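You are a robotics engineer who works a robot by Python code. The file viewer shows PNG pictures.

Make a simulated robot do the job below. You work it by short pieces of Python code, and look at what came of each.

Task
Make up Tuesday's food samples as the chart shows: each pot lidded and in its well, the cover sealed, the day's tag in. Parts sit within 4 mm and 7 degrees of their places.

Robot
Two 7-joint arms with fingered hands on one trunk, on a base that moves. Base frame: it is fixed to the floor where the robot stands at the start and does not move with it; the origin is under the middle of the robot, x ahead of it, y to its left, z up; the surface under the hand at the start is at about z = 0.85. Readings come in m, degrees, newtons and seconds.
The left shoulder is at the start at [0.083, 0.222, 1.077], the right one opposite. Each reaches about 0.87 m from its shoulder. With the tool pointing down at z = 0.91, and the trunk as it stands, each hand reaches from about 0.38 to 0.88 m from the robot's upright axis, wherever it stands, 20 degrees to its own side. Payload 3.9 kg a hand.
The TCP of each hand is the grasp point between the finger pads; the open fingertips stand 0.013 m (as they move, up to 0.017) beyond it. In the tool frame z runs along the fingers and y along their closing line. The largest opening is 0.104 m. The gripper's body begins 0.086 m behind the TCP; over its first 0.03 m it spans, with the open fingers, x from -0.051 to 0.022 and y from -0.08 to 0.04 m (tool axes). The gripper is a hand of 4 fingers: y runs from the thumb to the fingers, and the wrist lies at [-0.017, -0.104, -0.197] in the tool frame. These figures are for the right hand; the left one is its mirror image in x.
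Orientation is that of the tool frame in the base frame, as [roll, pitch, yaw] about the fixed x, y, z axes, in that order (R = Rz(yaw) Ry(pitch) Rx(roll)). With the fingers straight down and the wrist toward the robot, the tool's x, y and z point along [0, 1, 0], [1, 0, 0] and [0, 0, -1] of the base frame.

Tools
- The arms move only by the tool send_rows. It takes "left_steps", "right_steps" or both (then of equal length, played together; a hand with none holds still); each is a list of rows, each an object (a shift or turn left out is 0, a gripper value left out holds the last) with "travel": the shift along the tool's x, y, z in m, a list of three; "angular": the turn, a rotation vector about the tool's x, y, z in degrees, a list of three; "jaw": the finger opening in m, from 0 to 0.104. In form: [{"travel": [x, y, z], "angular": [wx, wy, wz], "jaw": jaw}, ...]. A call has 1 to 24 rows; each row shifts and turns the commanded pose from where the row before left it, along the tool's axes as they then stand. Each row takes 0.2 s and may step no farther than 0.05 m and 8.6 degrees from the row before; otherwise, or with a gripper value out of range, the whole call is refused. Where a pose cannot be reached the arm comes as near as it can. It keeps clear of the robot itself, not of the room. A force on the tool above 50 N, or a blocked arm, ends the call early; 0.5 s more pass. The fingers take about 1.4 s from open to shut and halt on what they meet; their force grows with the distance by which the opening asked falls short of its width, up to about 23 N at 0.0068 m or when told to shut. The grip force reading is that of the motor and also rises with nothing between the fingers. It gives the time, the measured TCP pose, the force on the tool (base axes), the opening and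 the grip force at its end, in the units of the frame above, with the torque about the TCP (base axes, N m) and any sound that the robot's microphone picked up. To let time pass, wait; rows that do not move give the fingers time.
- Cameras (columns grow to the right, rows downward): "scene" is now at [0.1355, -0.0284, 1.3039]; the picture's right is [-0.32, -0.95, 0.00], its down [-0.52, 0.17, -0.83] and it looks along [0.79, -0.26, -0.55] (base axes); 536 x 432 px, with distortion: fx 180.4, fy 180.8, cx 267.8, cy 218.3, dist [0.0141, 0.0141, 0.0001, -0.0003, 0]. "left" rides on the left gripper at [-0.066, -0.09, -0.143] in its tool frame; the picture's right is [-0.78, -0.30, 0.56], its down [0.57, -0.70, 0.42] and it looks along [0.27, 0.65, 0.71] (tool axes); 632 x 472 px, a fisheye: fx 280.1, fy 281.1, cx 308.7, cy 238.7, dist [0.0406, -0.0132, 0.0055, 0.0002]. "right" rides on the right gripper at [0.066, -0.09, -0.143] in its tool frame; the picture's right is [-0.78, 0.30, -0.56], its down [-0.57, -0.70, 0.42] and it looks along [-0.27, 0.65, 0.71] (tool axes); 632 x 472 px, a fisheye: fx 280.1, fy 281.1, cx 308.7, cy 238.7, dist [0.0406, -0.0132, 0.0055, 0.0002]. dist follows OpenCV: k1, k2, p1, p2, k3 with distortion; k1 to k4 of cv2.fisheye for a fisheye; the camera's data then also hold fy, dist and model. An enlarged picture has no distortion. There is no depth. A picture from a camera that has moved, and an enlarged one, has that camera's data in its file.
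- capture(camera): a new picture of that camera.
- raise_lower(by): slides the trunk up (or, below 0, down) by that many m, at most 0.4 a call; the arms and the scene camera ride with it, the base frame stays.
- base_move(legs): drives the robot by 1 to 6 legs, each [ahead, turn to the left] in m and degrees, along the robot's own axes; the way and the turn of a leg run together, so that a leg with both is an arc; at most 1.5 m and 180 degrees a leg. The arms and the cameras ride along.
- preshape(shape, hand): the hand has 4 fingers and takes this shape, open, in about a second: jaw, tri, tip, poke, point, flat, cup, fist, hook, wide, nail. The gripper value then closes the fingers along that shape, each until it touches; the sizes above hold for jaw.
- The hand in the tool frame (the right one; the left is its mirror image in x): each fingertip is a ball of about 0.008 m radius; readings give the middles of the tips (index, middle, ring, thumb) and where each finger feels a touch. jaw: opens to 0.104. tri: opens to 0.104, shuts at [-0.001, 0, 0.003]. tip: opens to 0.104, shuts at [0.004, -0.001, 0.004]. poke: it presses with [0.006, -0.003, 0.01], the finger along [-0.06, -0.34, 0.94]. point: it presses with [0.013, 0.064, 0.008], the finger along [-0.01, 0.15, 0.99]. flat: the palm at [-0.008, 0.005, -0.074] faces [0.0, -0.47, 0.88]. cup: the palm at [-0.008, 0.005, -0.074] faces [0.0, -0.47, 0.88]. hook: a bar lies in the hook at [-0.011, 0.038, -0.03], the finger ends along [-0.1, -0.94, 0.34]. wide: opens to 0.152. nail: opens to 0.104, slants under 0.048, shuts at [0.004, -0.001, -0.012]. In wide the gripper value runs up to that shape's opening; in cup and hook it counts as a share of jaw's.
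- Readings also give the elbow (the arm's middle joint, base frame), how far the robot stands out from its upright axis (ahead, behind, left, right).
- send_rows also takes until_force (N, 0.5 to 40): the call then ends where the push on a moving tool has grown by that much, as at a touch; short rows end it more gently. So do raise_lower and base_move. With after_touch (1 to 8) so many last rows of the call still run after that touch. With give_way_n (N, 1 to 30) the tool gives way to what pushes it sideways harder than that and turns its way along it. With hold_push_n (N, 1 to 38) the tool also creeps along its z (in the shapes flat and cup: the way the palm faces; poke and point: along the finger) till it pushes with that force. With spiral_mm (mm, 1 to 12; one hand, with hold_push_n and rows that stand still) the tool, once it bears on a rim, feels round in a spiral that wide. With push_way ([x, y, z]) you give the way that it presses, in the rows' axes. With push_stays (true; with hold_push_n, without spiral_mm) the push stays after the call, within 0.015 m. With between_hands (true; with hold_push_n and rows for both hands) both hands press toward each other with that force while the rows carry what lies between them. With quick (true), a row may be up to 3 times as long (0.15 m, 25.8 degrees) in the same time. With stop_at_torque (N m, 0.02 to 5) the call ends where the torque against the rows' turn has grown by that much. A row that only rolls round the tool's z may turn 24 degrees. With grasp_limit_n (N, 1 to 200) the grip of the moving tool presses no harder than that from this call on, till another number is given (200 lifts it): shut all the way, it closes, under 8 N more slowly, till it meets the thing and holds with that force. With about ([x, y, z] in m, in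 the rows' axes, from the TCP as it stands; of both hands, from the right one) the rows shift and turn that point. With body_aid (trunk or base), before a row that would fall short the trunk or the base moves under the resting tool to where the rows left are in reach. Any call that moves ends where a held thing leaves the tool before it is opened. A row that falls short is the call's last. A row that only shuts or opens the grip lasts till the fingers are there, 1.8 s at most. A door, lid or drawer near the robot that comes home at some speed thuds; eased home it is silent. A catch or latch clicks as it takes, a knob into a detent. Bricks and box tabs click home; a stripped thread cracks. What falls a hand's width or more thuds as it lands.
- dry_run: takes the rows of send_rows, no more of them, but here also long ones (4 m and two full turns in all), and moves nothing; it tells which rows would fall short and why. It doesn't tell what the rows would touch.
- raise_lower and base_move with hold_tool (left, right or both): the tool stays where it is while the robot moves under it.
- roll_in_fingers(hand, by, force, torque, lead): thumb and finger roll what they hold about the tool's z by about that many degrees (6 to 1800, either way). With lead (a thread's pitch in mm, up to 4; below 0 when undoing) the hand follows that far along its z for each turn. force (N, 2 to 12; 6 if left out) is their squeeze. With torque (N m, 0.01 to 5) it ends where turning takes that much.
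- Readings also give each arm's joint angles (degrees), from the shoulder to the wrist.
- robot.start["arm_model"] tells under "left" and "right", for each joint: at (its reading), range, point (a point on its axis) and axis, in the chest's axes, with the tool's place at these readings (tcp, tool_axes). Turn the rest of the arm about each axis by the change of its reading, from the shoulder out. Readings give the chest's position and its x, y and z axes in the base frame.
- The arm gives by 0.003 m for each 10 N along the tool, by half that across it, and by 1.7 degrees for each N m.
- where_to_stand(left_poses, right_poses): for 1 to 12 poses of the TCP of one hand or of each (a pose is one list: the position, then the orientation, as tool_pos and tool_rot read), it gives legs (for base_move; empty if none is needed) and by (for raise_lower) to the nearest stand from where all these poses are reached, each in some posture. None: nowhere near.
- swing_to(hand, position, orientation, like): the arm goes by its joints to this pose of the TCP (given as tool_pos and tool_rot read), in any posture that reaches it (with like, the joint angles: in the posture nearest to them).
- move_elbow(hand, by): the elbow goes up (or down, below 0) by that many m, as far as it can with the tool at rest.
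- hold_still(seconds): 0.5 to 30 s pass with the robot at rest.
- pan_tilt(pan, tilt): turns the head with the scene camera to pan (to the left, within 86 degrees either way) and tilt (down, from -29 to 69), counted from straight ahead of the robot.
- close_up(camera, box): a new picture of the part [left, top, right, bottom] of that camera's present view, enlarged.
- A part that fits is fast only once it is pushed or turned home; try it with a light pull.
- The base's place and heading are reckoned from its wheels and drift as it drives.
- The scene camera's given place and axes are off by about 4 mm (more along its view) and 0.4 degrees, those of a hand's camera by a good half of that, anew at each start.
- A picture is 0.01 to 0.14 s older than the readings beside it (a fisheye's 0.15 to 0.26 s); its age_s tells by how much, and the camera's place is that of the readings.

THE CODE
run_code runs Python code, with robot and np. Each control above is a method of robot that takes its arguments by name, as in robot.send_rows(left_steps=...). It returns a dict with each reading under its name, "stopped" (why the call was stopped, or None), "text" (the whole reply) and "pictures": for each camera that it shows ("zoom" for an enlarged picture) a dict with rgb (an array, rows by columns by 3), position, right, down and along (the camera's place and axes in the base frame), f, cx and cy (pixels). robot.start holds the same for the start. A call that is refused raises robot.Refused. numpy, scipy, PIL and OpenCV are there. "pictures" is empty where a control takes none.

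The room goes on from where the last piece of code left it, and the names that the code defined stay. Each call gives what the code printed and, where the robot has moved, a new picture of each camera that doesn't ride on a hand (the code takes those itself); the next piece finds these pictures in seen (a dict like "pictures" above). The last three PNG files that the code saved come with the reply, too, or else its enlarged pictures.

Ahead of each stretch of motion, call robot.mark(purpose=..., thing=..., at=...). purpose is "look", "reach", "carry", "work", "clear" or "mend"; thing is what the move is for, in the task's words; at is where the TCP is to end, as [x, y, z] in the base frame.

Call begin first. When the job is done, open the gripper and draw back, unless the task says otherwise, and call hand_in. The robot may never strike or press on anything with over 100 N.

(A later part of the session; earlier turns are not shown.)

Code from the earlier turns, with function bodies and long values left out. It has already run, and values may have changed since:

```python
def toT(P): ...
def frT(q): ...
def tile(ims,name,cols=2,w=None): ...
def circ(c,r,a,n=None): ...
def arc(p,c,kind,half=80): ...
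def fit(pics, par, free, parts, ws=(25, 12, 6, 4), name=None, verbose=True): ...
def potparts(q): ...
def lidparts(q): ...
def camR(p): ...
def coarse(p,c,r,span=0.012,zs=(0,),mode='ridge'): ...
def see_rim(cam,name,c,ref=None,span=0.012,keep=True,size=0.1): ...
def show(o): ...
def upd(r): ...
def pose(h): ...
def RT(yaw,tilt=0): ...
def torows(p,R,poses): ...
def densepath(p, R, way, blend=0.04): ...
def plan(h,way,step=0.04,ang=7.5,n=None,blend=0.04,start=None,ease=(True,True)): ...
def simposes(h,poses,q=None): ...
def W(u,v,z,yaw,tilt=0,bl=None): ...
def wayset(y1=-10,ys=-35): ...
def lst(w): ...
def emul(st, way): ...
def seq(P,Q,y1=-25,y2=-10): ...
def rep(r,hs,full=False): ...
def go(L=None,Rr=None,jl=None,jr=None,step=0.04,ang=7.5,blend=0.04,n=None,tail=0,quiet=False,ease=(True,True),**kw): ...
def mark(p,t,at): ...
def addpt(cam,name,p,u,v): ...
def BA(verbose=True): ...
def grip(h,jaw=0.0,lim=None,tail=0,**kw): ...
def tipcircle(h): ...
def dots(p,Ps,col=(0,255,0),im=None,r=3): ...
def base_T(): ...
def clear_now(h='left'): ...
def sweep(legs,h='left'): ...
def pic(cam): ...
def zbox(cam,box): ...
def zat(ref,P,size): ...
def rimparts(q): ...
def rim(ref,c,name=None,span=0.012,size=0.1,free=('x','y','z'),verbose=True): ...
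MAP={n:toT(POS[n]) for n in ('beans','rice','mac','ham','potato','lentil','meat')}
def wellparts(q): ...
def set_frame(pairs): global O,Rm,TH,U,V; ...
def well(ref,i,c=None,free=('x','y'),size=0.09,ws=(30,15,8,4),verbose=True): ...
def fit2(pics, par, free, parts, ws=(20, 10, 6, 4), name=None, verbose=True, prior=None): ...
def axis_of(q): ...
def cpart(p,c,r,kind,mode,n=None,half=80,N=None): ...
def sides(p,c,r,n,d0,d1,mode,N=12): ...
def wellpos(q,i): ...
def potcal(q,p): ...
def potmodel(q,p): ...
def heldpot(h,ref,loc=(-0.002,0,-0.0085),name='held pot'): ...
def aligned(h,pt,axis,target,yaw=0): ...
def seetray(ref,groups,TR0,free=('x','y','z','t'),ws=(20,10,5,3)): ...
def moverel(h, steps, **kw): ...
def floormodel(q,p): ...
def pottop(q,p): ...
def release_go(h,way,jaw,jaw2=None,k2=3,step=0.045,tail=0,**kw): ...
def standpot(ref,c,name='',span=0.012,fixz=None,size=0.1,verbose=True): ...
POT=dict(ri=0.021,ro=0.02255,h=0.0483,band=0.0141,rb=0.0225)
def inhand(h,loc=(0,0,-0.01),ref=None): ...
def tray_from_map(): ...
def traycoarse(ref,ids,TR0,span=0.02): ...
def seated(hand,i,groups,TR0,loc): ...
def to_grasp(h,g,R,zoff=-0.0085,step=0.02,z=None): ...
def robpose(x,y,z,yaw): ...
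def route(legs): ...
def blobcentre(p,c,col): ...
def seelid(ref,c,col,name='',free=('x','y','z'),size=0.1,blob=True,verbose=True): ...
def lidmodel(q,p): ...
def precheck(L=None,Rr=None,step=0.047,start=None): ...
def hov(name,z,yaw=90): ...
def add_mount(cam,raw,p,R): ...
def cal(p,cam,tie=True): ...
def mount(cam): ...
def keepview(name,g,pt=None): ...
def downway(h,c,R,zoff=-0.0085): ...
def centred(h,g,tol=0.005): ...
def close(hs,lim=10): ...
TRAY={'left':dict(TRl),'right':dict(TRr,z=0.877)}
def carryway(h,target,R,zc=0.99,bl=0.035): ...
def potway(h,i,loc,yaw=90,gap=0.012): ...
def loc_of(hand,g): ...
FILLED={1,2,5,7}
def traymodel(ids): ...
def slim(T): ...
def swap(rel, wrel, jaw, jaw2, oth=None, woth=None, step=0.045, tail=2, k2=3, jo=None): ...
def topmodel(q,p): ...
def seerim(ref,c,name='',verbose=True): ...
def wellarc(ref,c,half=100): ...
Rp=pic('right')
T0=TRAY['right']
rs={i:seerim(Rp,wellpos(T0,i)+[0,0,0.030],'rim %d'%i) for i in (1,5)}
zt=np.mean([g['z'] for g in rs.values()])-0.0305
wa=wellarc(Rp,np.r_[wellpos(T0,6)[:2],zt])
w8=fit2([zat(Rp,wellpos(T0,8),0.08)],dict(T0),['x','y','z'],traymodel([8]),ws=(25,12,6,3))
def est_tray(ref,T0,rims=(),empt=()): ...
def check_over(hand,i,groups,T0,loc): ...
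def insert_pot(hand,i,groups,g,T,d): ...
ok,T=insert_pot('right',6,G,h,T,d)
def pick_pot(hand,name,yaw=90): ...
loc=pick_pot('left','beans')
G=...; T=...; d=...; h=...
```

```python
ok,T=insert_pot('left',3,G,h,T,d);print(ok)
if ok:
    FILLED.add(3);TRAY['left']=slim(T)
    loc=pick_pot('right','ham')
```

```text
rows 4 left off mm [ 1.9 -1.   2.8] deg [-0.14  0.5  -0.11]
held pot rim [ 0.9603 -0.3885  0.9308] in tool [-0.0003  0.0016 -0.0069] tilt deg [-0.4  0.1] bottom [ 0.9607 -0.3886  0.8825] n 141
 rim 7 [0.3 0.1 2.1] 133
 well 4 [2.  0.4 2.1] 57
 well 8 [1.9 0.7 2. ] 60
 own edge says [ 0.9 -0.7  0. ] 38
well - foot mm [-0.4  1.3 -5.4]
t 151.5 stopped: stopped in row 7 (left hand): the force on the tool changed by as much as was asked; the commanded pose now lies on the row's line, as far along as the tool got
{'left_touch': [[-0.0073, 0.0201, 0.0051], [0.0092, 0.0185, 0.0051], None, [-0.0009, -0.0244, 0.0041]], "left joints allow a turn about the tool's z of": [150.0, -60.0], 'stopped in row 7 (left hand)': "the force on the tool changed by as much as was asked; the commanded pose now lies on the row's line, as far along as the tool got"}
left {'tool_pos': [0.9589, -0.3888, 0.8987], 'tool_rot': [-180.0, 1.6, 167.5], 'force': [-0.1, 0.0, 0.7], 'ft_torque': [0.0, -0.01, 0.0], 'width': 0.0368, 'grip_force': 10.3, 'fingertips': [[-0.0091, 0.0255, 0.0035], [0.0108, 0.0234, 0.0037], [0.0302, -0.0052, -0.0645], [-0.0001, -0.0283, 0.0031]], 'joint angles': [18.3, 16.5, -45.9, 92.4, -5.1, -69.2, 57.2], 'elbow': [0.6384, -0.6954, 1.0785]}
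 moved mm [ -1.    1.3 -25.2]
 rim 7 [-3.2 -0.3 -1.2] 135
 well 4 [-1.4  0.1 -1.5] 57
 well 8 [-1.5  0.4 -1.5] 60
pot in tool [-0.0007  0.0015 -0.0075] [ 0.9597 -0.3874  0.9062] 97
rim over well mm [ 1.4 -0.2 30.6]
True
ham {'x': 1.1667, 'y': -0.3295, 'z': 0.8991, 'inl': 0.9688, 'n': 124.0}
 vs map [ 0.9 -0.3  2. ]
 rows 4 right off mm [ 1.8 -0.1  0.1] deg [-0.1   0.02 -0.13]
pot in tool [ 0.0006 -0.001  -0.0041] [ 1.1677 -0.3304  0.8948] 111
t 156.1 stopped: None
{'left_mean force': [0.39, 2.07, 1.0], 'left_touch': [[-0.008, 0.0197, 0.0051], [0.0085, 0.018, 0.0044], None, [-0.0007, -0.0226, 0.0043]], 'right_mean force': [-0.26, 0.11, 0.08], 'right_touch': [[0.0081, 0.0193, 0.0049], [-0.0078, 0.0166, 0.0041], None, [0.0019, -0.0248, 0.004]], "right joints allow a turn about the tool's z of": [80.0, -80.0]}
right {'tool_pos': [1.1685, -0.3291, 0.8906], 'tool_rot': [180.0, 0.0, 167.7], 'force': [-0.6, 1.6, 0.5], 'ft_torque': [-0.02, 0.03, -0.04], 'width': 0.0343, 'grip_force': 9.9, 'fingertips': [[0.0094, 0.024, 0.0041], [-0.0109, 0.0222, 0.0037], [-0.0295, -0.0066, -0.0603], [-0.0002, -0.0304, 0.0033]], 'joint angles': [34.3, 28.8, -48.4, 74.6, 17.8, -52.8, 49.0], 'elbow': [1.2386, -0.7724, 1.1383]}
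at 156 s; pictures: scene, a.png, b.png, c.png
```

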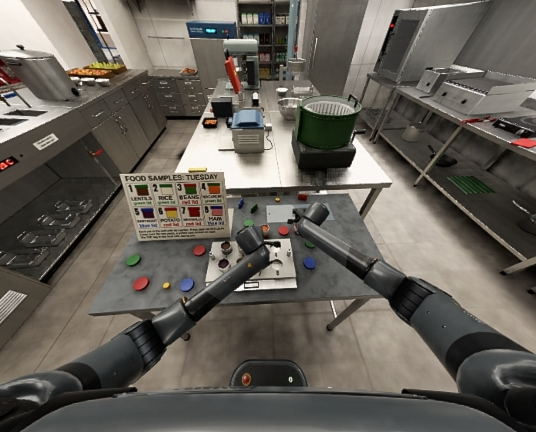

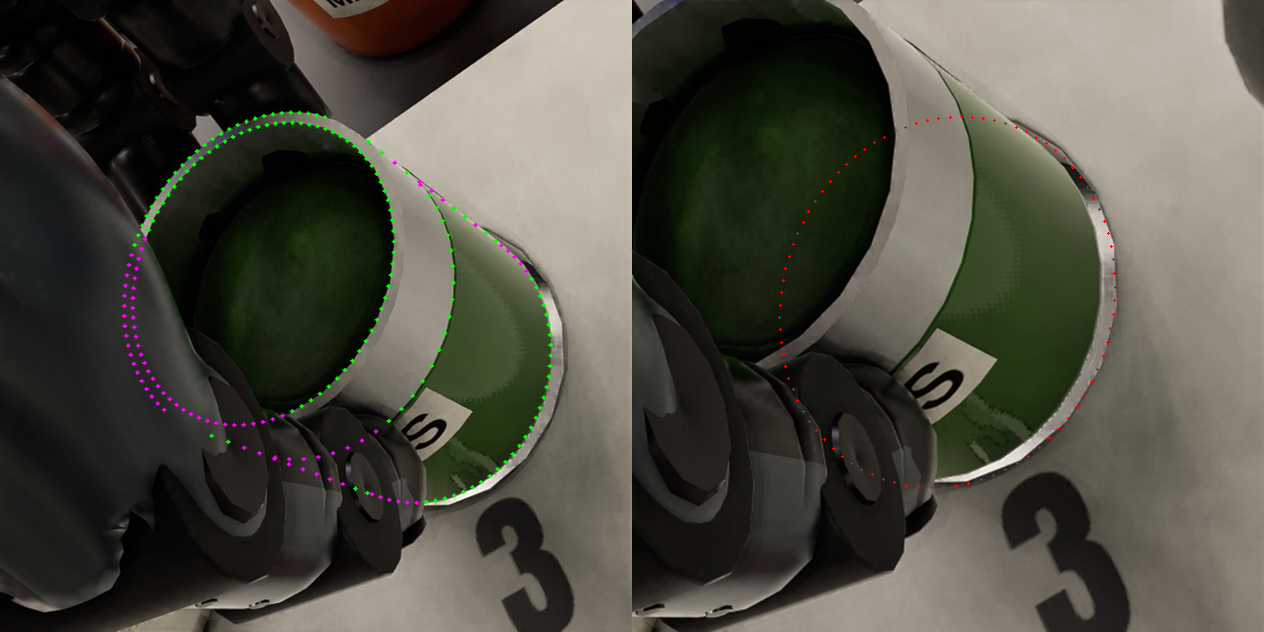

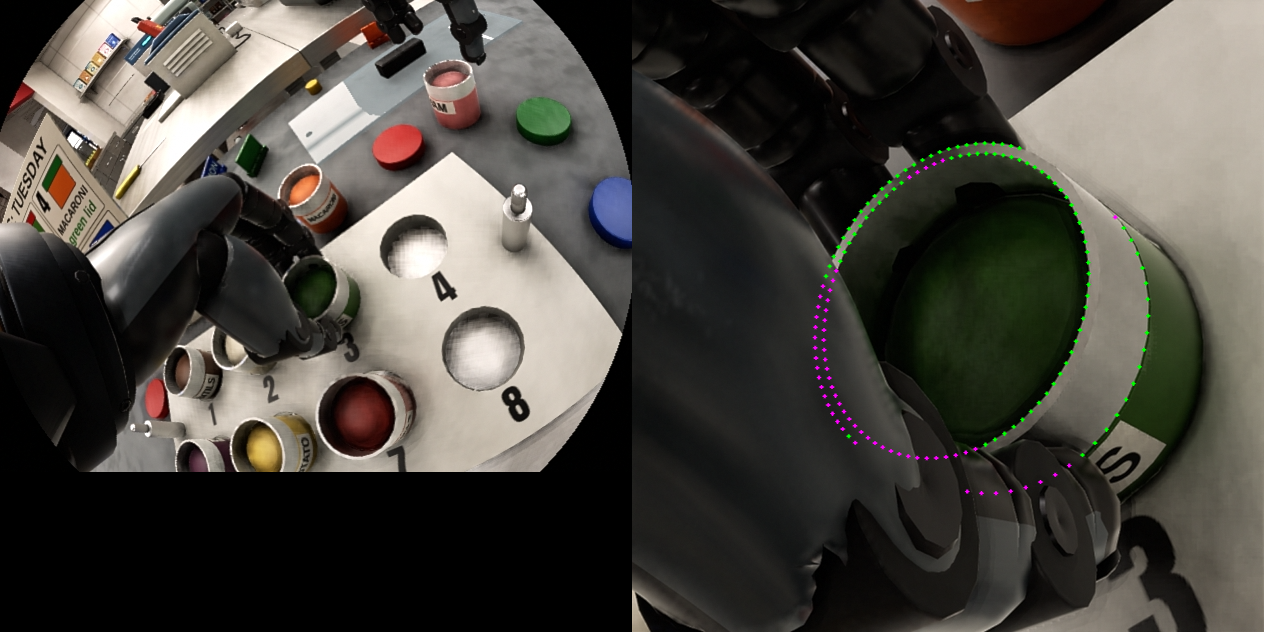

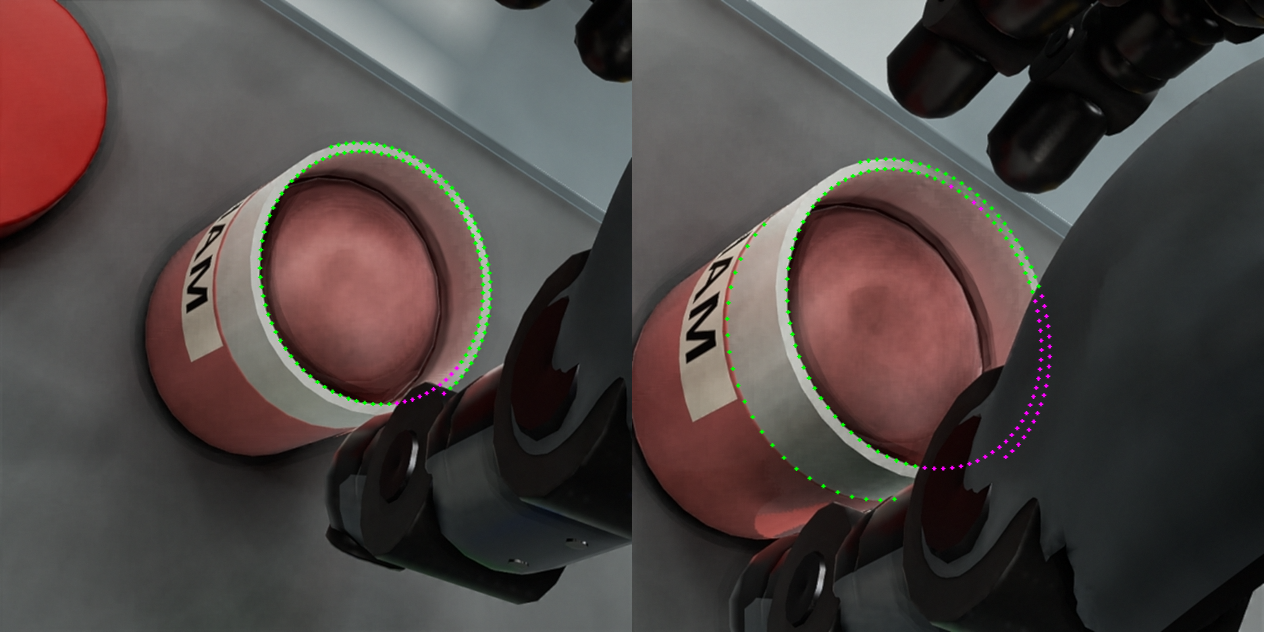

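```python
loc=np.array([0.0005,-0.0005,-0.0065])
wl=carryway('left',*hov('R2',0.90),zc=0.975,bl=0.025);wr=potway('right',8,loc,yaw=98)
mark('carry','ham pot',np.r_[wellpos(TRAY['right'],8)[:2],0.897])
if precheck(wl,wr):
    r=swap('left',wl,0.054,0.07,'right',wr)
    G=((7,3,6),())
    h,T,d=check_over('right',8,G,TRAY['right'],loc)
    tile([pic('left'),pic('right')],'b.png')
```

```text
check: 11 rows; every row is in reach ; arms apart 0.063 chart 0.023
t 160.1 stopped: None
{'left_mean force': [0.07, 0.37, 0.14], 'right_mean force': [0.29, 0.05, -1.04], 'right_touch': [[0.0081, 0.019, 0.0043], [-0.0077, 0.0165, 0.0046], None, [0.0015, -0.0254, 0.0039]], "left joints allow a turn about the tool's z of": [200.0, -170.0], "right joints allow a turn about the tool's z of": [80.0, -240.0]}
left {'tool_pos': [0.7027, -0.3206, 0.8998], 'tool_rot': [179.8, 0.3, 167.8], 'force': [-0.5, -0.6, -0.1], 'ft_torque': [0.0, -0.03, 0.0], 'width': 0.0688, 'grip_force': 0.2, 'fingertips': [[-0.0118, 0.0419, 0.0046], [0.0106, 0.0423, 0.004], [0.0302, -0.0067, -0.0548], [-0.0004, -0.0435, 0.0027]], 'joint angles': [3.8, 37.4, -21.1, 100.1, 17.7, -56.2, 32.1], 'elbow': [0.5121, -0.7347, 1.108]}
right {'tool_pos': [1.0133, -0.481, 0.9312], 'tool_rot': [179.6, 0.0, 176.2], 'force': [-0.5, -0.1, -1.7], 'ft_torque': [0.01, 0.01, 0.0], 'width': 0.0338, 'grip_force': 9.7, 'fingertips': [[0.0094, 0.024, 0.0041], [-0.0109, 0.0222, 0.0037], [-0.0304, -0.0051, -0.0638], [-0.0002, -0.0304, 0.0033]], 'joint angles': [18.9, 32.9, -58.1, 112.8, 1.2, -71.8, 59.8], 'elbow': [1.2462, -0.8539, 1.1032]}
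 rows 11 left off mm [ 1.  -1.4 -0.2]
 rows 11 right off mm [-1.7 -1.2 -0.1]
held pot rim [ 1.0118 -0.481   0.9383] in tool [ 0.0015 -0.0001 -0.0071] tilt deg [-2.1  0.1] bottom [ 1.0135 -0.4811  0.89  ] n 148
 rim 7 [-0.5 -0.1  1. ] 135
 rim 3 [ 1.8 -0.5  1.4] 135
 rim 6 [-1.1  0.   0.8] 135
 own edge says [ 0.1 -0.6  0. ] 48
well - foot mm [  1.1   0.3 -12.2]
at 160 s; pictures: scene, a.png, b.png
```

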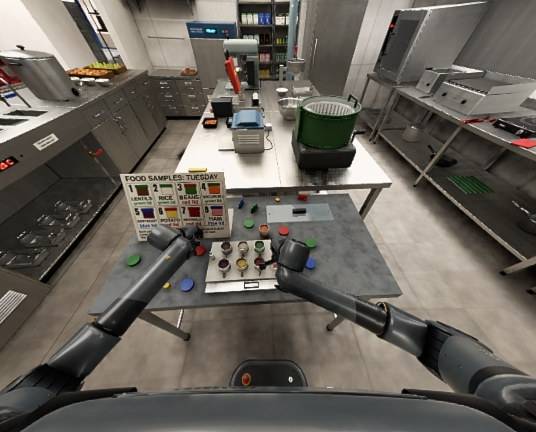

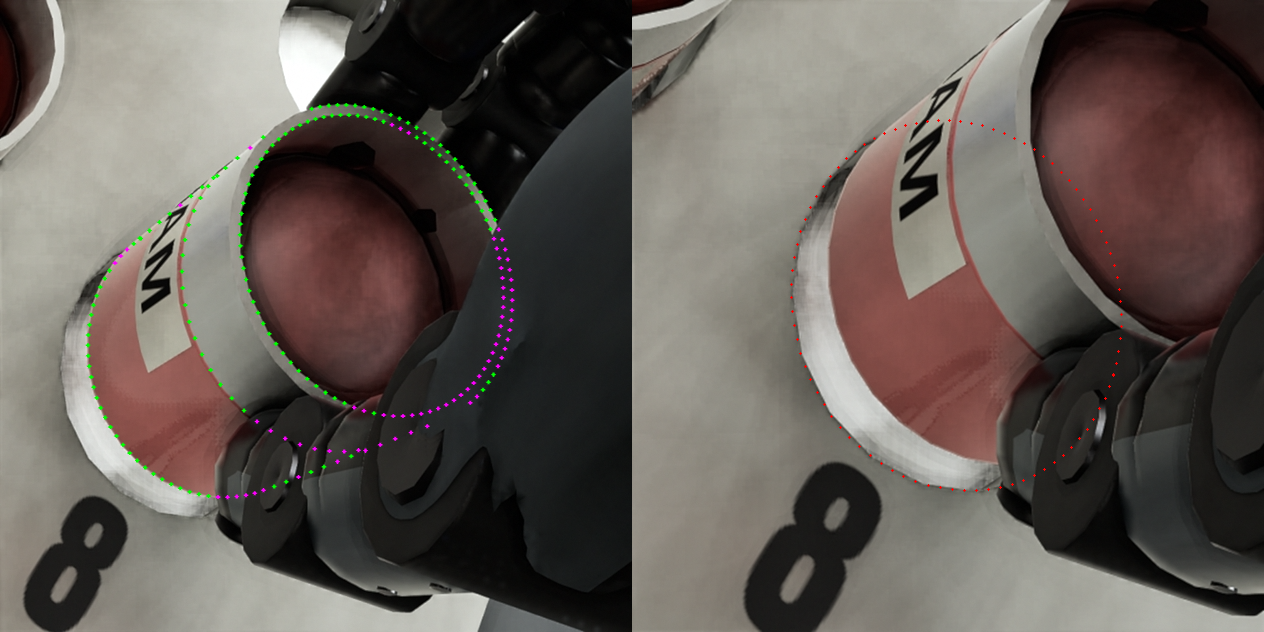

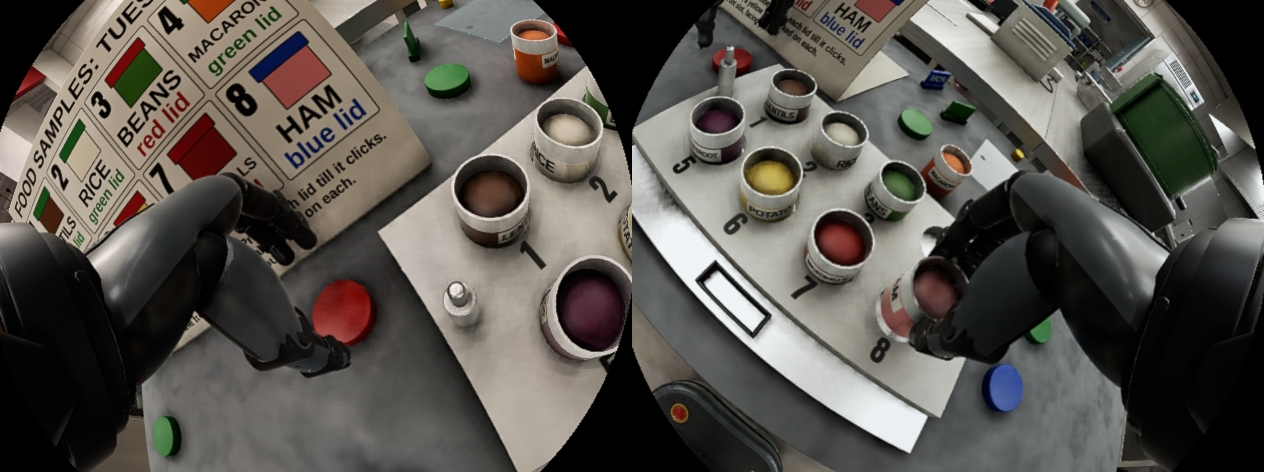

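```python
ok,T=insert_pot('right',8,G,h,T,d);print(ok)
if ok:
    FILLED.add(8);TRAY['right']=slim(T)
    wr=carryway('right',*hov('mac',0.935),zc=0.96,bl=0.02)
    mark('clear','ham pot',wr[-1][0])
    if precheck(None,wr):
        r=swap('right',wr,0.054,0.066)
        loc=pick_pot('right','mac')
```

```text
rows 4 right off mm [ 0.9 -0.5 -1.8] deg [-0.14 -0.15  0.01]
held pot rim [ 1.0155 -0.4812  0.9286] in tool [ 0.0015  0.0001 -0.0069] tilt deg [-0.2  0.2] bottom [ 1.0156 -0.4813  0.8803] n 147
 rim 7 [-1.2  0.7 -1.7] 135
 rim 3 [ 1.1  0.8 -1.9] 135
 rim 6 [-1.8  1.  -1.9] 135
 own edge says [ 0.1 -0.8  0. ] 48
well - foot mm [-1.6  1.  -4.3]
t 163.2 stopped: stopped in row 7 (right hand): the force on the tool changed by as much as was asked; the commanded pose now lies on the row's line, as far along as the tool got
{'right_touch': [[0.0081, 0.0191, 0.0044], [-0.0075, 0.0165, 0.0038], None, [0.0024, -0.0249, 0.004]], "right joints allow a turn about the tool's z of": [80.0, -240.0], 'stopped in row 7 (right hand)': "the force on the tool changed by as much as was asked; the commanded pose now lies on the row's line, as far along as the tool got"}
right {'tool_pos': [1.0153, -0.4807, 0.9009], 'tool_rot': [179.7, -1.9, 176.2], 'force': [-0.1, 1.0, 0.8], 'ft_torque': [0.04, 0.01, 0.02], 'width': 0.0332, 'grip_force': 10.1, 'fingertips': [[0.0094, 0.024, 0.0041], [-0.0109, 0.0222, 0.0037], [-0.0304, -0.0051, -0.0638], [-0.0002, -0.0304, 0.0033]], 'joint angles': [17.5, 33.0, -58.9, 108.5, 0.4, -65.6, 61.2], 'elbow': [1.2462, -0.8593, 1.1006]}
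 moved mm [ -1.5   0.6 -20.8]
 rim 7 [-0.7 -0.7  2.2] 135
 rim 3 [ 1.6 -0.7  2.3] 135
 rim 6 [-1.3 -0.5  2. ] 135
pot in tool [ 0.0016 -0.0003 -0.0074] [ 1.0139 -0.481   0.9083] 107
rim over well mm [ 0.   0.  30.2]
True
check: 8 rows; every row is in reach ; arms apart 0.122 chart 0.025
t 166.4 stopped: None
{'left_mean force': [0.43, 0.09, 0.48], 'right_mean force': [0.14, 0.27, -0.51], "right joints allow a turn about the tool's z of": [50.0, -80.0]}
right {'tool_pos': [1.006, -0.2954, 0.9341], 'tool_rot': [-180.0, -0.1, 167.6], 'force': [-0.6, 0.0, -0.6], 'ft_torque': [0.0, 0.01, 0.0], 'width': 0.0678, 'grip_force': 0.0, 'fingertips': [[0.0114, 0.0414, 0.0044], [-0.0105, 0.0416, 0.0035], [-0.0301, -0.007, -0.0539], [0.0004, -0.0418, 0.003]], 'joint angles': [44.6, 12.2, -54.7, 67.9, 12.0, -63.6, 59.8], 'elbow': [1.1554, -0.714, 1.1481]}
 rows 8 right off mm [ 3.3  3.5 -0.9]
mac {'x': 1.0048, 'y': -0.2985, 'z': 0.8989, 'inl': 0.9839, 'n': 122.0}
 vs map [1.9 0.8 2.4]
 rows 4 right off mm [-1.6 -3.7  0. ] deg [-0.2   0.04 -0.23]
pot in tool [-0.0019  0.0021 -0.0073] [ 1.0056 -0.3005  0.8977] 93
t 170.5 stopped: None
{'left_mean force': [0.02, -0.09, -0.03], 'right_mean force': [0.16, -0.07, 0.08], 'right_touch': [[0.0071, 0.0177, 0.004], [-0.0087, 0.0178, 0.0038], None, [-0.0005, -0.0251, 0.0032]], "right joints allow a turn about the tool's z of": [50.0, -70.0]}
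right {'tool_pos': [1.0033, -0.3023, 0.8905], 'tool_rot': [-179.8, 0.0, 167.6], 'force': [-0.3, 0.5, -0.4], 'ft_torque': [-0.01, -0.03, -0.01], 'width': 0.0368, 'grip_force': 7.2, 'fingertips': [[0.0092, 0.0244, 0.0046], [-0.0109, 0.0234, 0.0041], [-0.0301, -0.0074, -0.0559], [0.0, -0.032, 0.0029]], 'joint angles': [42.9, 9.6, -56.9, 61.2, 9.1, -57.7, 62.0], 'elbow': [1.1434, -0.7211, 1.1386]}
at 171 s; pictures: scene, a.png, b.png, c.png
```

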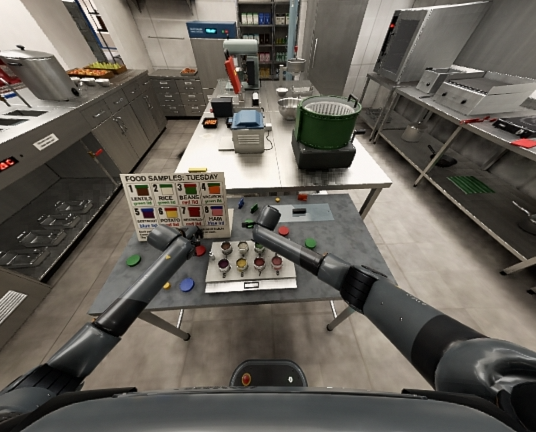

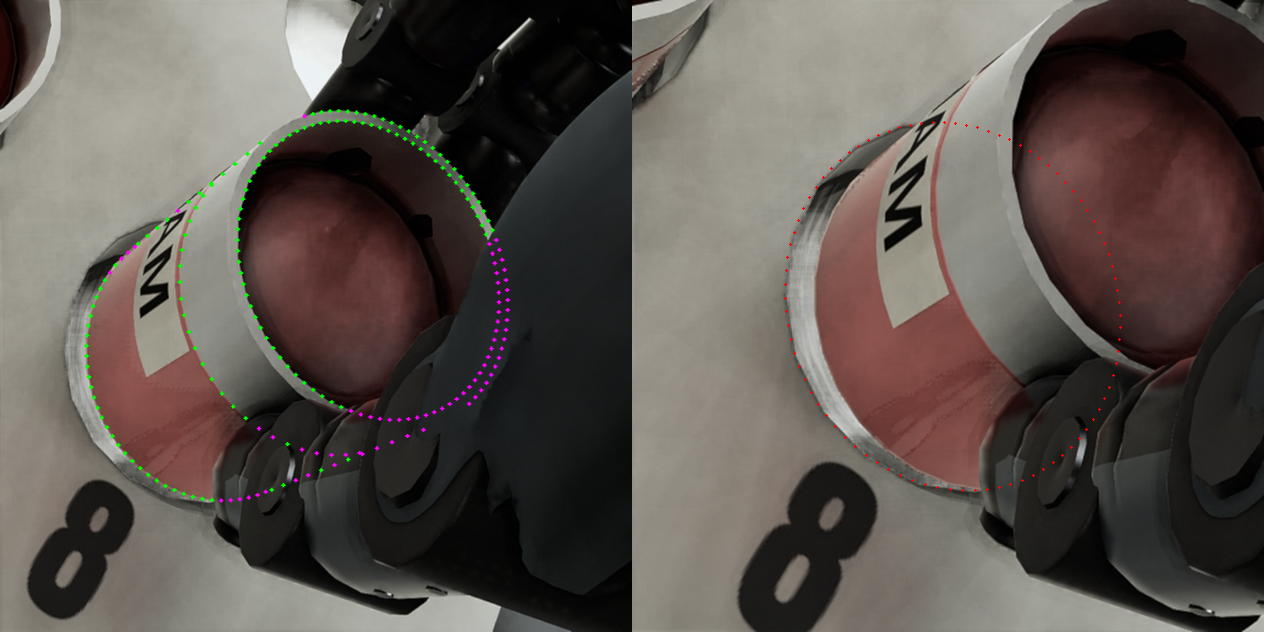

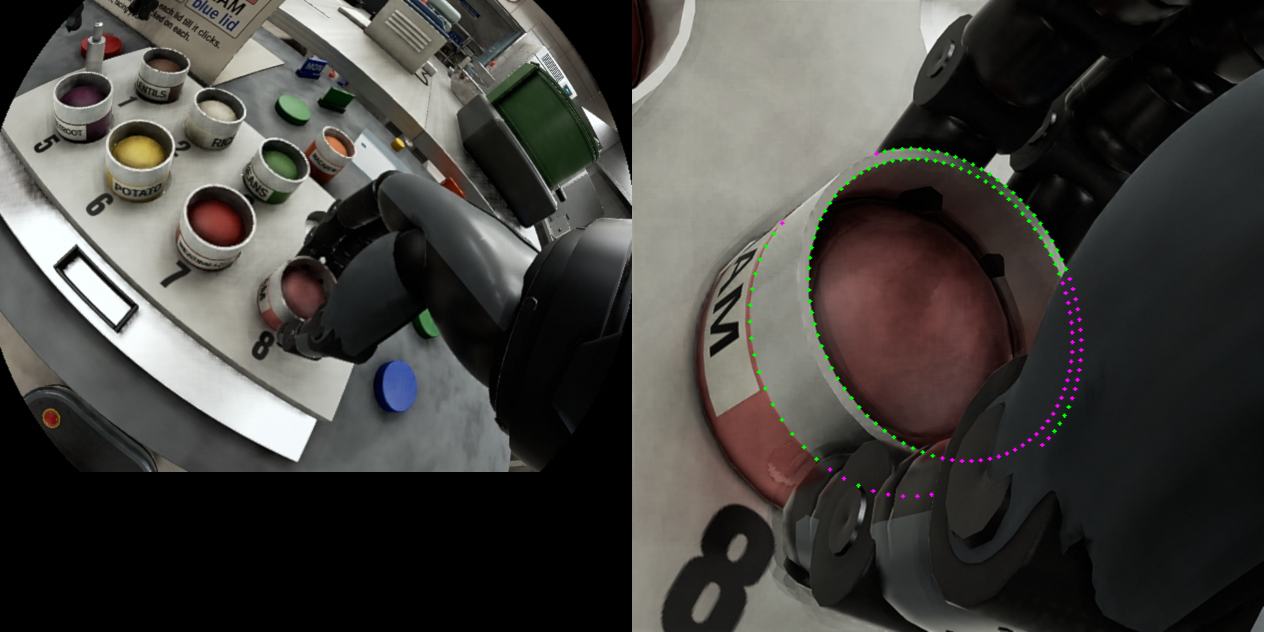

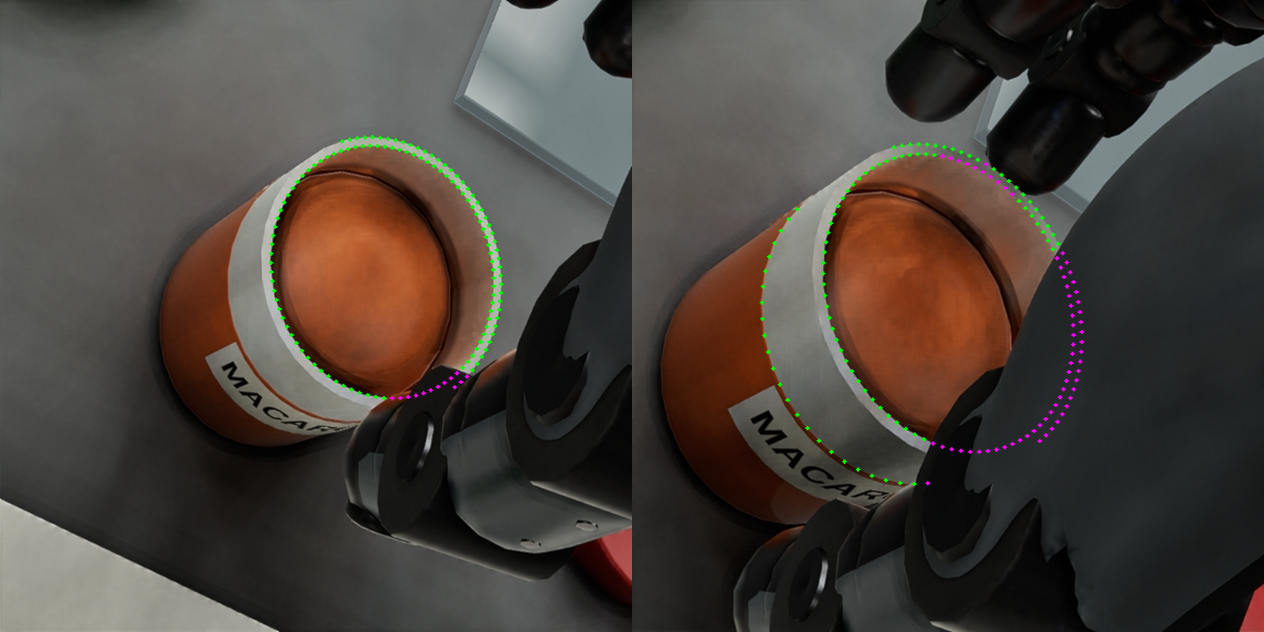

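```python
loc=np.array([-0.001,0.0,-0.008]);R=RT(90)
wr=carryway('right',np.r_[wellpos(TRAY['right'],4)[:2],0.8775+0.012+0.0483]-R@loc,R,zc=0.965,bl=0.025)
mark('carry','macaroni pot',np.r_[wellpos(TRAY['right'],4)[:2],0.897])
if precheck(None,wr):
    r=go(None,wr,step=0.035,tail=2,quiet=True)
    G=((7,3,8),())
    h,T,d=check_over('right',4,G,TRAY['right'],loc)
    ok,T=insert_pot('right',4,G,h,T,d);print(ok)
```

```text
check: 7 rows; every row is in reach ; arms apart 0.119 chart 0.024
 rows 10 right off mm [-1.9 -1.3  2.6] deg [ 0.17 -0.14  0.37]
held pot rim [ 1.0287 -0.404   0.9414] in tool [-0.0023 -0.0005 -0.009 ] tilt deg [ 0.4 -1.3] bottom [ 1.0284 -0.4029  0.8931] n 135
 rim 7 [-1.3 -2.   1.4] 135
 rim 3 [ 1.  -2.1  1.7] 135
 rim 8 [-0.6 -2.2  1.5] 135
 own edge says [-0.4  0.2  0. ] 45
well - foot mm [  0.6  -0.9 -15.5]
t 175.1 stopped: stopped in row 9 (right hand): the force on the tool changed by as much as was asked; the commanded pose now lies on the row's line, as far along as the tool got
{'right_touch': [[0.0074, 0.0181, 0.004], [-0.0085, 0.0179, 0.0036], None, [-0.0005, -0.0251, 0.0046]], "right joints allow a turn about the tool's z of": [90.0, -140.0], 'stopped in row 9 (right hand)': "the force on the tool changed by as much as was asked; the commanded pose now lies on the row's line, as far along as the tool got"}
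right {'tool_pos': [1.0291, -0.3998, 0.8989], 'tool_rot': [179.9, 0.1, 168.2], 'force': [0.3, 0.7, 0.1], 'ft_torque': [-0.02, 0.0, -0.02], 'width': 0.036, 'grip_force': 9.9, 'fingertips': [[0.0092, 0.0244, 0.0046], [-0.0109, 0.0234, 0.0041], [-0.0304, -0.0046, -0.0644], [-0.0001, -0.0309, 0.0031]], 'joint angles': [27.6, 23.7, -56.7, 91.6, 3.0, -67.5, 63.7], 'elbow': [1.2109, -0.7997, 1.1076]}
 moved mm [  2.5   3.2 -33.5]
 rim 7 [ 1.5  2.3 -0.4] 119
 rim 3 [3.9 2.2 0.1] 134
 rim 8 [2.2 2.1 0.1] 135
pot in tool [-0.0017 -0.0014 -0.0104] [ 1.0304 -0.4015  0.9093] 92
rim over well mm [-1.1  0.1 31.8]
True
at 175 s; pictures: scene, a.png, b.png
```

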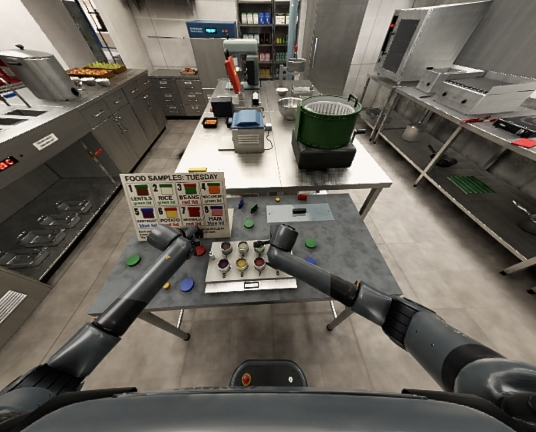

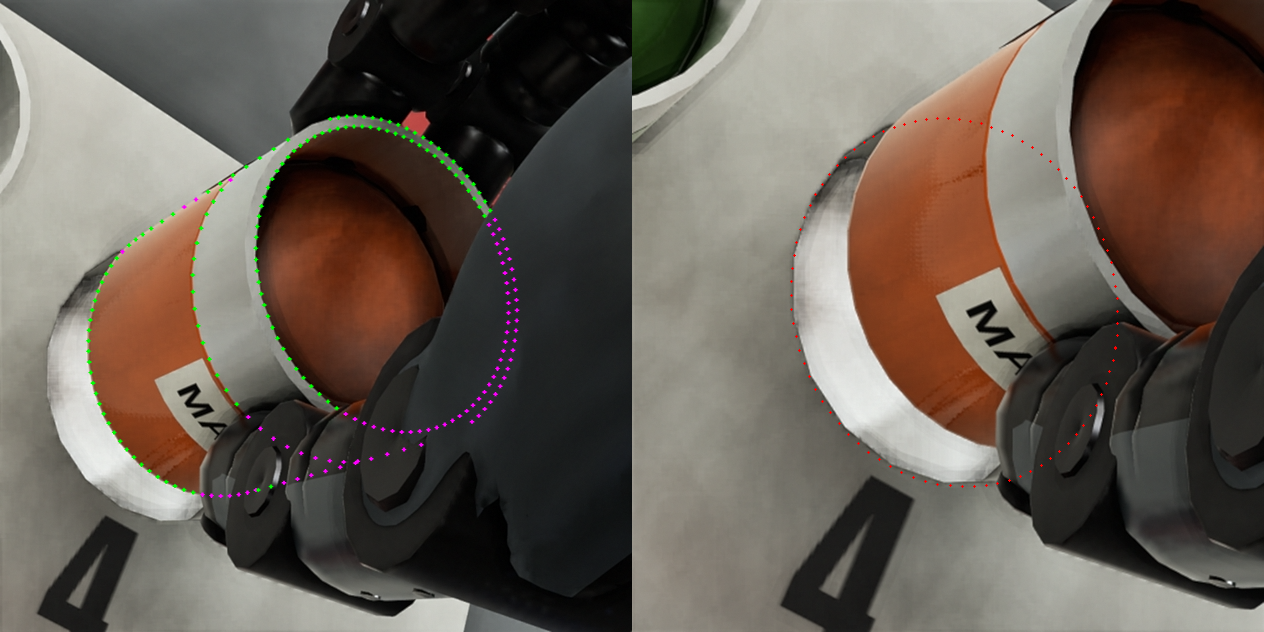

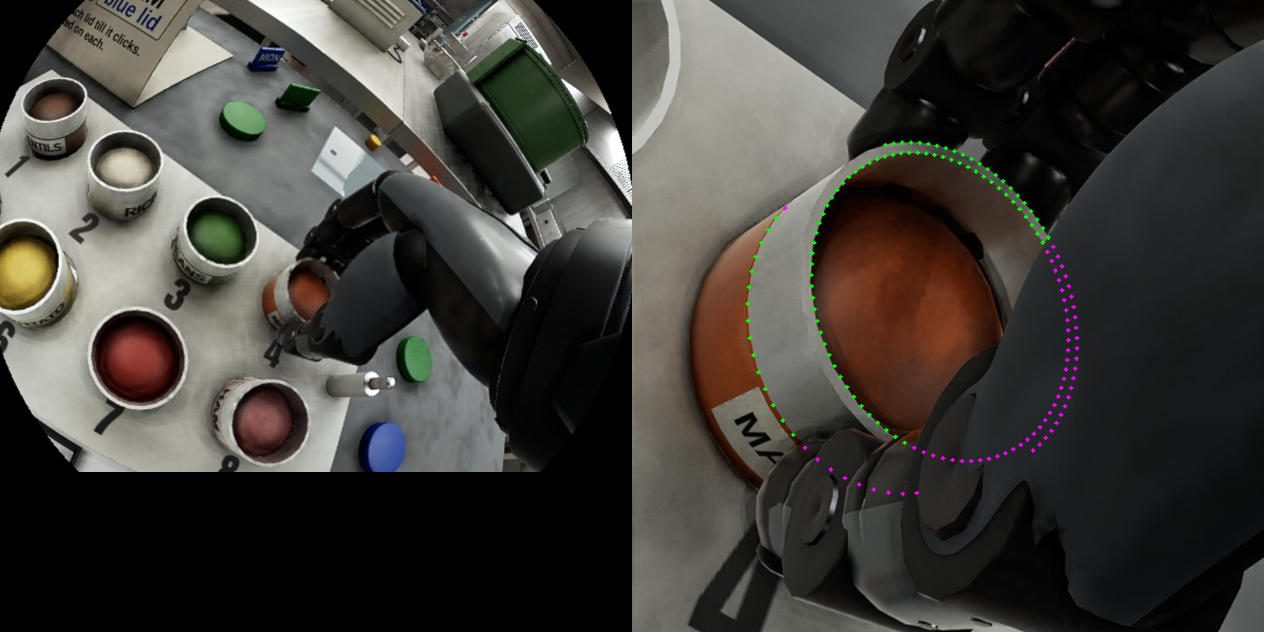

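```python
FILLED.add(4);TRAY['right']=slim(T)
wr=carryway('right',*hov('G2',0.90),zc=0.97,bl=0.025)
mark('reach','green lid',frT([*MAP['G2'][:2],0.862]))
if precheck(None,wr): r=swap('right',wr,0.054,0.07)
L=pic('left');Rp=pic('right')
gl=seelid(L,frT(MAP['R2']),'R','R2');gr=seelid(Rp,frT([*MAP['G2'][:2],0.86]),'G','G2')
for g in (gl,gr):
    fit2([g['p']],dict(g,a=0,b=0),['x','y','z','h','a','b'],lidmodel,ws=(4,3))
r1=seerim(L,wellpos(TRAY['left'],1)+[0,0,0.03],'rim1');r4=seerim(Rp,wellpos(TRAY['right'],4)+[0,0,0.03],'rim4')
tile([gl['ims'][0],gr['ims'][0]],'a.png')
```

```text
check: 9 rows; every row is in reach ; arms apart 0.146 chart 0.024
t 178.6 stopped: None
{'left_mean force': [-0.11, 0.4, -0.25], 'right_mean force': [0.28, 0.13, 0.11], "right joints allow a turn about the tool's z of": [130.0, -120.0]}
right {'tool_pos': [1.1957, -0.405, 0.8984], 'tool_rot': [180.0, -0.1, 167.8], 'force': [0.1, 0.3, -0.1], 'ft_torque': [-0.03, -0.02, 0.02], 'width': 0.0704, 'grip_force': 0.1, 'fingertips': [[0.0117, 0.0425, 0.0035], [-0.0107, 0.0418, 0.004], [-0.0294, -0.0076, -0.0544], [0.0, -0.0439, 0.0031]], 'joint angles': [21.3, 38.9, -43.6, 93.3, 15.8, -55.7, 49.1], 'elbow': [1.2768, -0.849, 1.1304]}
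 rows 9 right off mm [-2.1 -0.6 -1.6]
R2 {'x': 0.7003, 'y': -0.322, 'z': 0.8625, 'inl': 0.9739, 'n': 112.0}
G2 {'x': 1.196, 'y': -0.4072, 'z': 0.8638, 'inl': 0.8772, 'n': 100.0}
 {'x': 0.7002, 'y': -0.3221, 'z': 0.8626, 'h': 0.0118, 'a': -0.013, 'b': -0.0049, 'inl': 0.9826, 'n': 113.0}
 {'x': 1.1957, 'y': -0.4076, 'z': 0.8645, 'h': 0.0113, 'a': 0.0073, 'b': -0.007, 'inl': 0.973, 'n': 108.0}
rim1 [ 0.8212 -0.3588  0.9067] 134
rim4 [ 1.0273 -0.4008  0.9074] 106
at 179 s; pictures: scene, a.png
```

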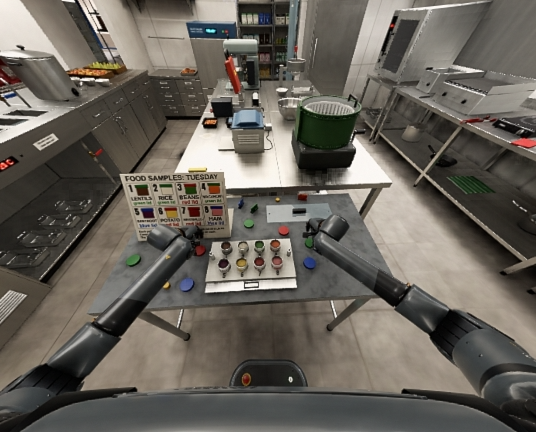

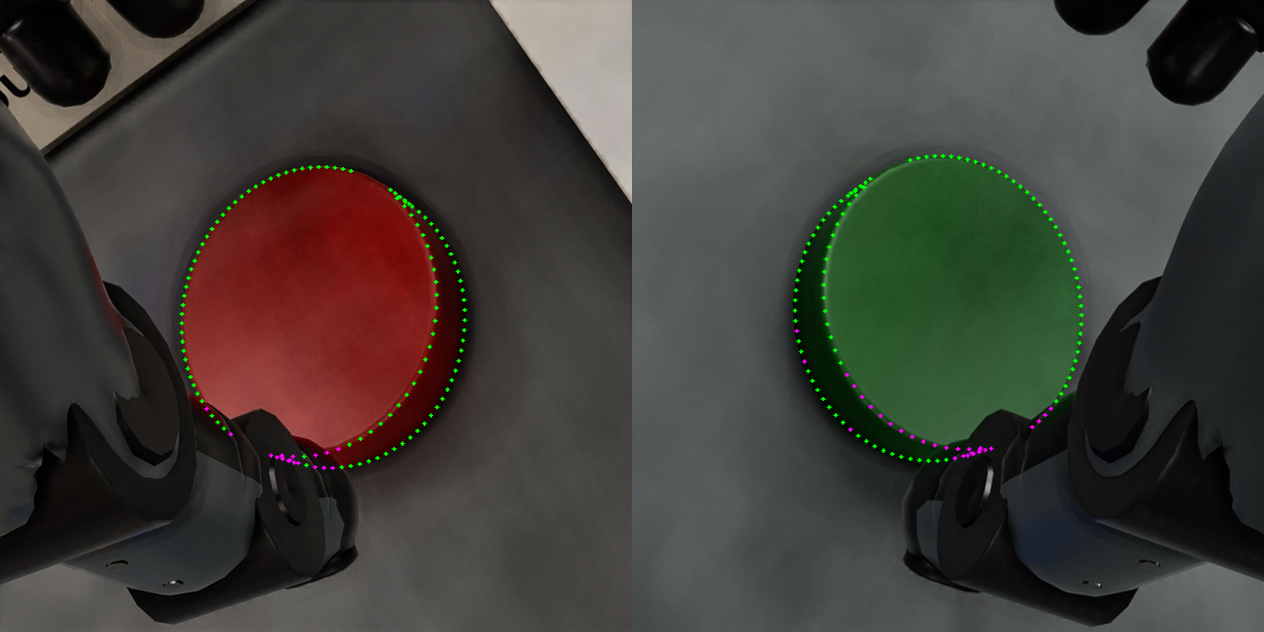

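```python
LID=dict(r=0.0251,h=0.0118,e=0.0008)
def heldlid(hand,ref,loc=(0,0,0.001),name='held lid',tilt=True):
    p,R=pose(hand);c=p+R@np.array(loc);z=zat(ref,c-[0,0,0.004],0.085);best=None
    for d in ((0,0,0),(0.003,0,0),(-0.003,0,0),(0,0.003,0),(0,-0.003,0)):
        g=fit2([z],dict(LID,x=c[0]+d[0],y=c[1]+d[1],z=c[2],a=0,b=0),['x','y'],lidmodel,ws=(25,12),verbose=False)
        g=fit2([z],g,['x','y','z']+(['a','b'] if tilt else []),lidmodel,ws=(12,6,4,3),verbose=False)
        if best is None or g['n']>best['n']:best=g
    g=best;g['p']=z;g['bot']=g['c']-g['h']*axis_of(g)
    print(name,'top',g['c'],'in tool mm',np.round(R.T@(g['c']-p)*1000,1),'tilt',np.round(np.degrees([g['a'],g['b']]),1),'n',g['n']);return g
def down_to_lid(hand,g,yaw=90):
    p,_=pose(hand);t=np.r_[g['c'][:2],g['c'][2]-0.004];R=RT(yaw)
    ps=[(np.r_[p[:2]+(t[:2]-p[:2])*k,z],R) for k,z in ((0.6,p[2]-0.012),(1,t[2]+0.016))]+[(np.r_[t[:2],t[2]+dz],R) for dz in (0.010,0.006,0.003,0,-0.003)]
    r=upd(robot.send_rows(**{hand+'_steps':torows(*pose(hand),ps)},until_force=2.5));rep(r,[hand]);return r
gl=seelid(L,frT(MAP['R2']),'R','R2')
mark('reach','red lid',gl['c'])
r=down_to_lid('left',gl)
L=pic('left');g=heldlid('left',L,(0,0,0.001),tilt=False);tile([L,g['ims'][0]],'a.png')
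```

```text
R2 {'x': 0.7001, 'y': -0.3217, 'z': 0.8619, 'inl': 0.9825, 'n': 112.0}
t 181.1 stopped: stopped in row 6 (left hand): the force on the tool changed by as much as was asked; the commanded pose now lies on the row's line, as far along as the tool got
{'left_touch': [None, [0.0097, 0.0424, 0.0133], None, None], "left joints allow a turn about the tool's z of": [120.0, -150.0], 'stopped in row 6 (left hand)': "the force on the tool changed by as much as was asked; the commanded pose now lies on the row's line, as far along as the tool got"}
left {'tool_pos': [0.7009, -0.32, 0.8623], 'tool_rot': [180.0, -0.2, 167.7], 'force': [0.5, 0.0, 0.2], 'ft_torque': [0.06, 0.01, 0.03], 'width': 0.0682, 'grip_force': 0.0, 'fingertips': [[-0.0118, 0.0419, 0.0046], [0.0108, 0.0417, 0.0044], [0.0302, -0.0067, -0.0548], [-0.0004, -0.0435, 0.0027]], 'joint angles': [3.8, 35.0, -22.8, 94.2, 14.8, -51.1, 32.0], 'elbow': [0.5189, -0.7368, 1.0983]}
held lid top [ 0.6995 -0.3196  0.8601] in tool mm [1.5 0.1 2.2] tilt [0. 0.] n 77
at 181 s; pictures: scene, a.png
```

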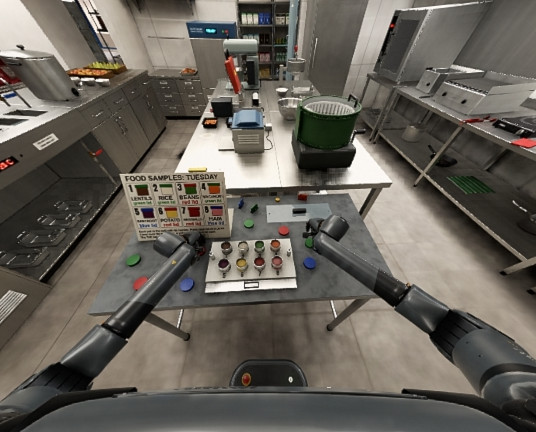

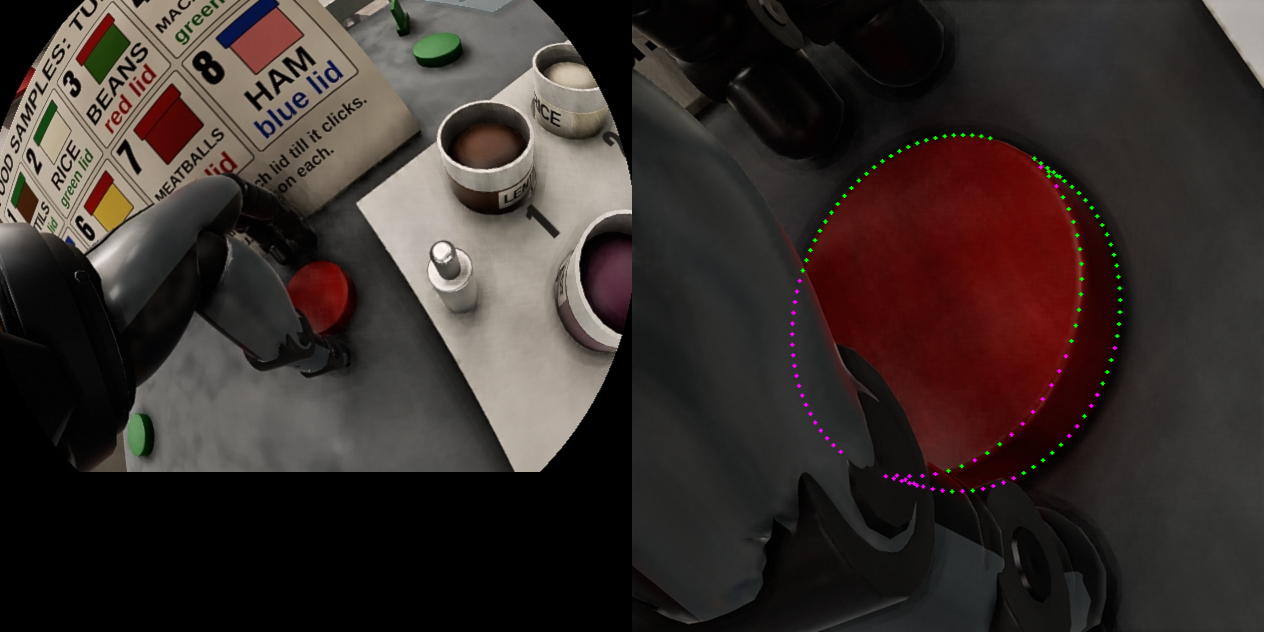

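```python
r=close(['left'])
L=pic('left');g=heldlid('left',L,(0,0,0.001));tile([L,g['ims'][0]],'a.png')
```

```text
t 182.3 stopped: None
{'left_mean force': [0.08, 0.13, 0.75], 'left_touch': [[-0.0115, 0.0279, 0.0104], [0.0076, 0.0227, 0.0062], None, [-0.0007, -0.0258, 0.0023]], 'right_mean force': [-0.05, -0.05, -0.03], "left joints allow a turn about the tool's z of": [120.0, -150.0]}
left {'tool_pos': [0.7014, -0.3214, 0.8614], 'tool_rot': [180.0, -0.2, 167.7], 'force': [-0.3, 0.3, 0.5], 'ft_torque': [0.01, -0.04, 0.0], 'width': 0.0456, 'grip_force': 5.3, 'fingertips': [[-0.0093, 0.0296, 0.0048], [0.0113, 0.028, 0.004], [0.0302, -0.0067, -0.0548], [0.0003, -0.0342, 0.0032]], 'joint angles': [3.6, 35.1, -22.7, 94.4, 14.9, -51.2, 32.0], 'elbow': [0.5189, -0.7368, 1.0983]}
held lid top [ 0.7007 -0.3199  0.8613] in tool mm [1.  1.3 0.1] tilt [-0.7  0.1] n 76
at 182 s; pictures: scene, a.png
```

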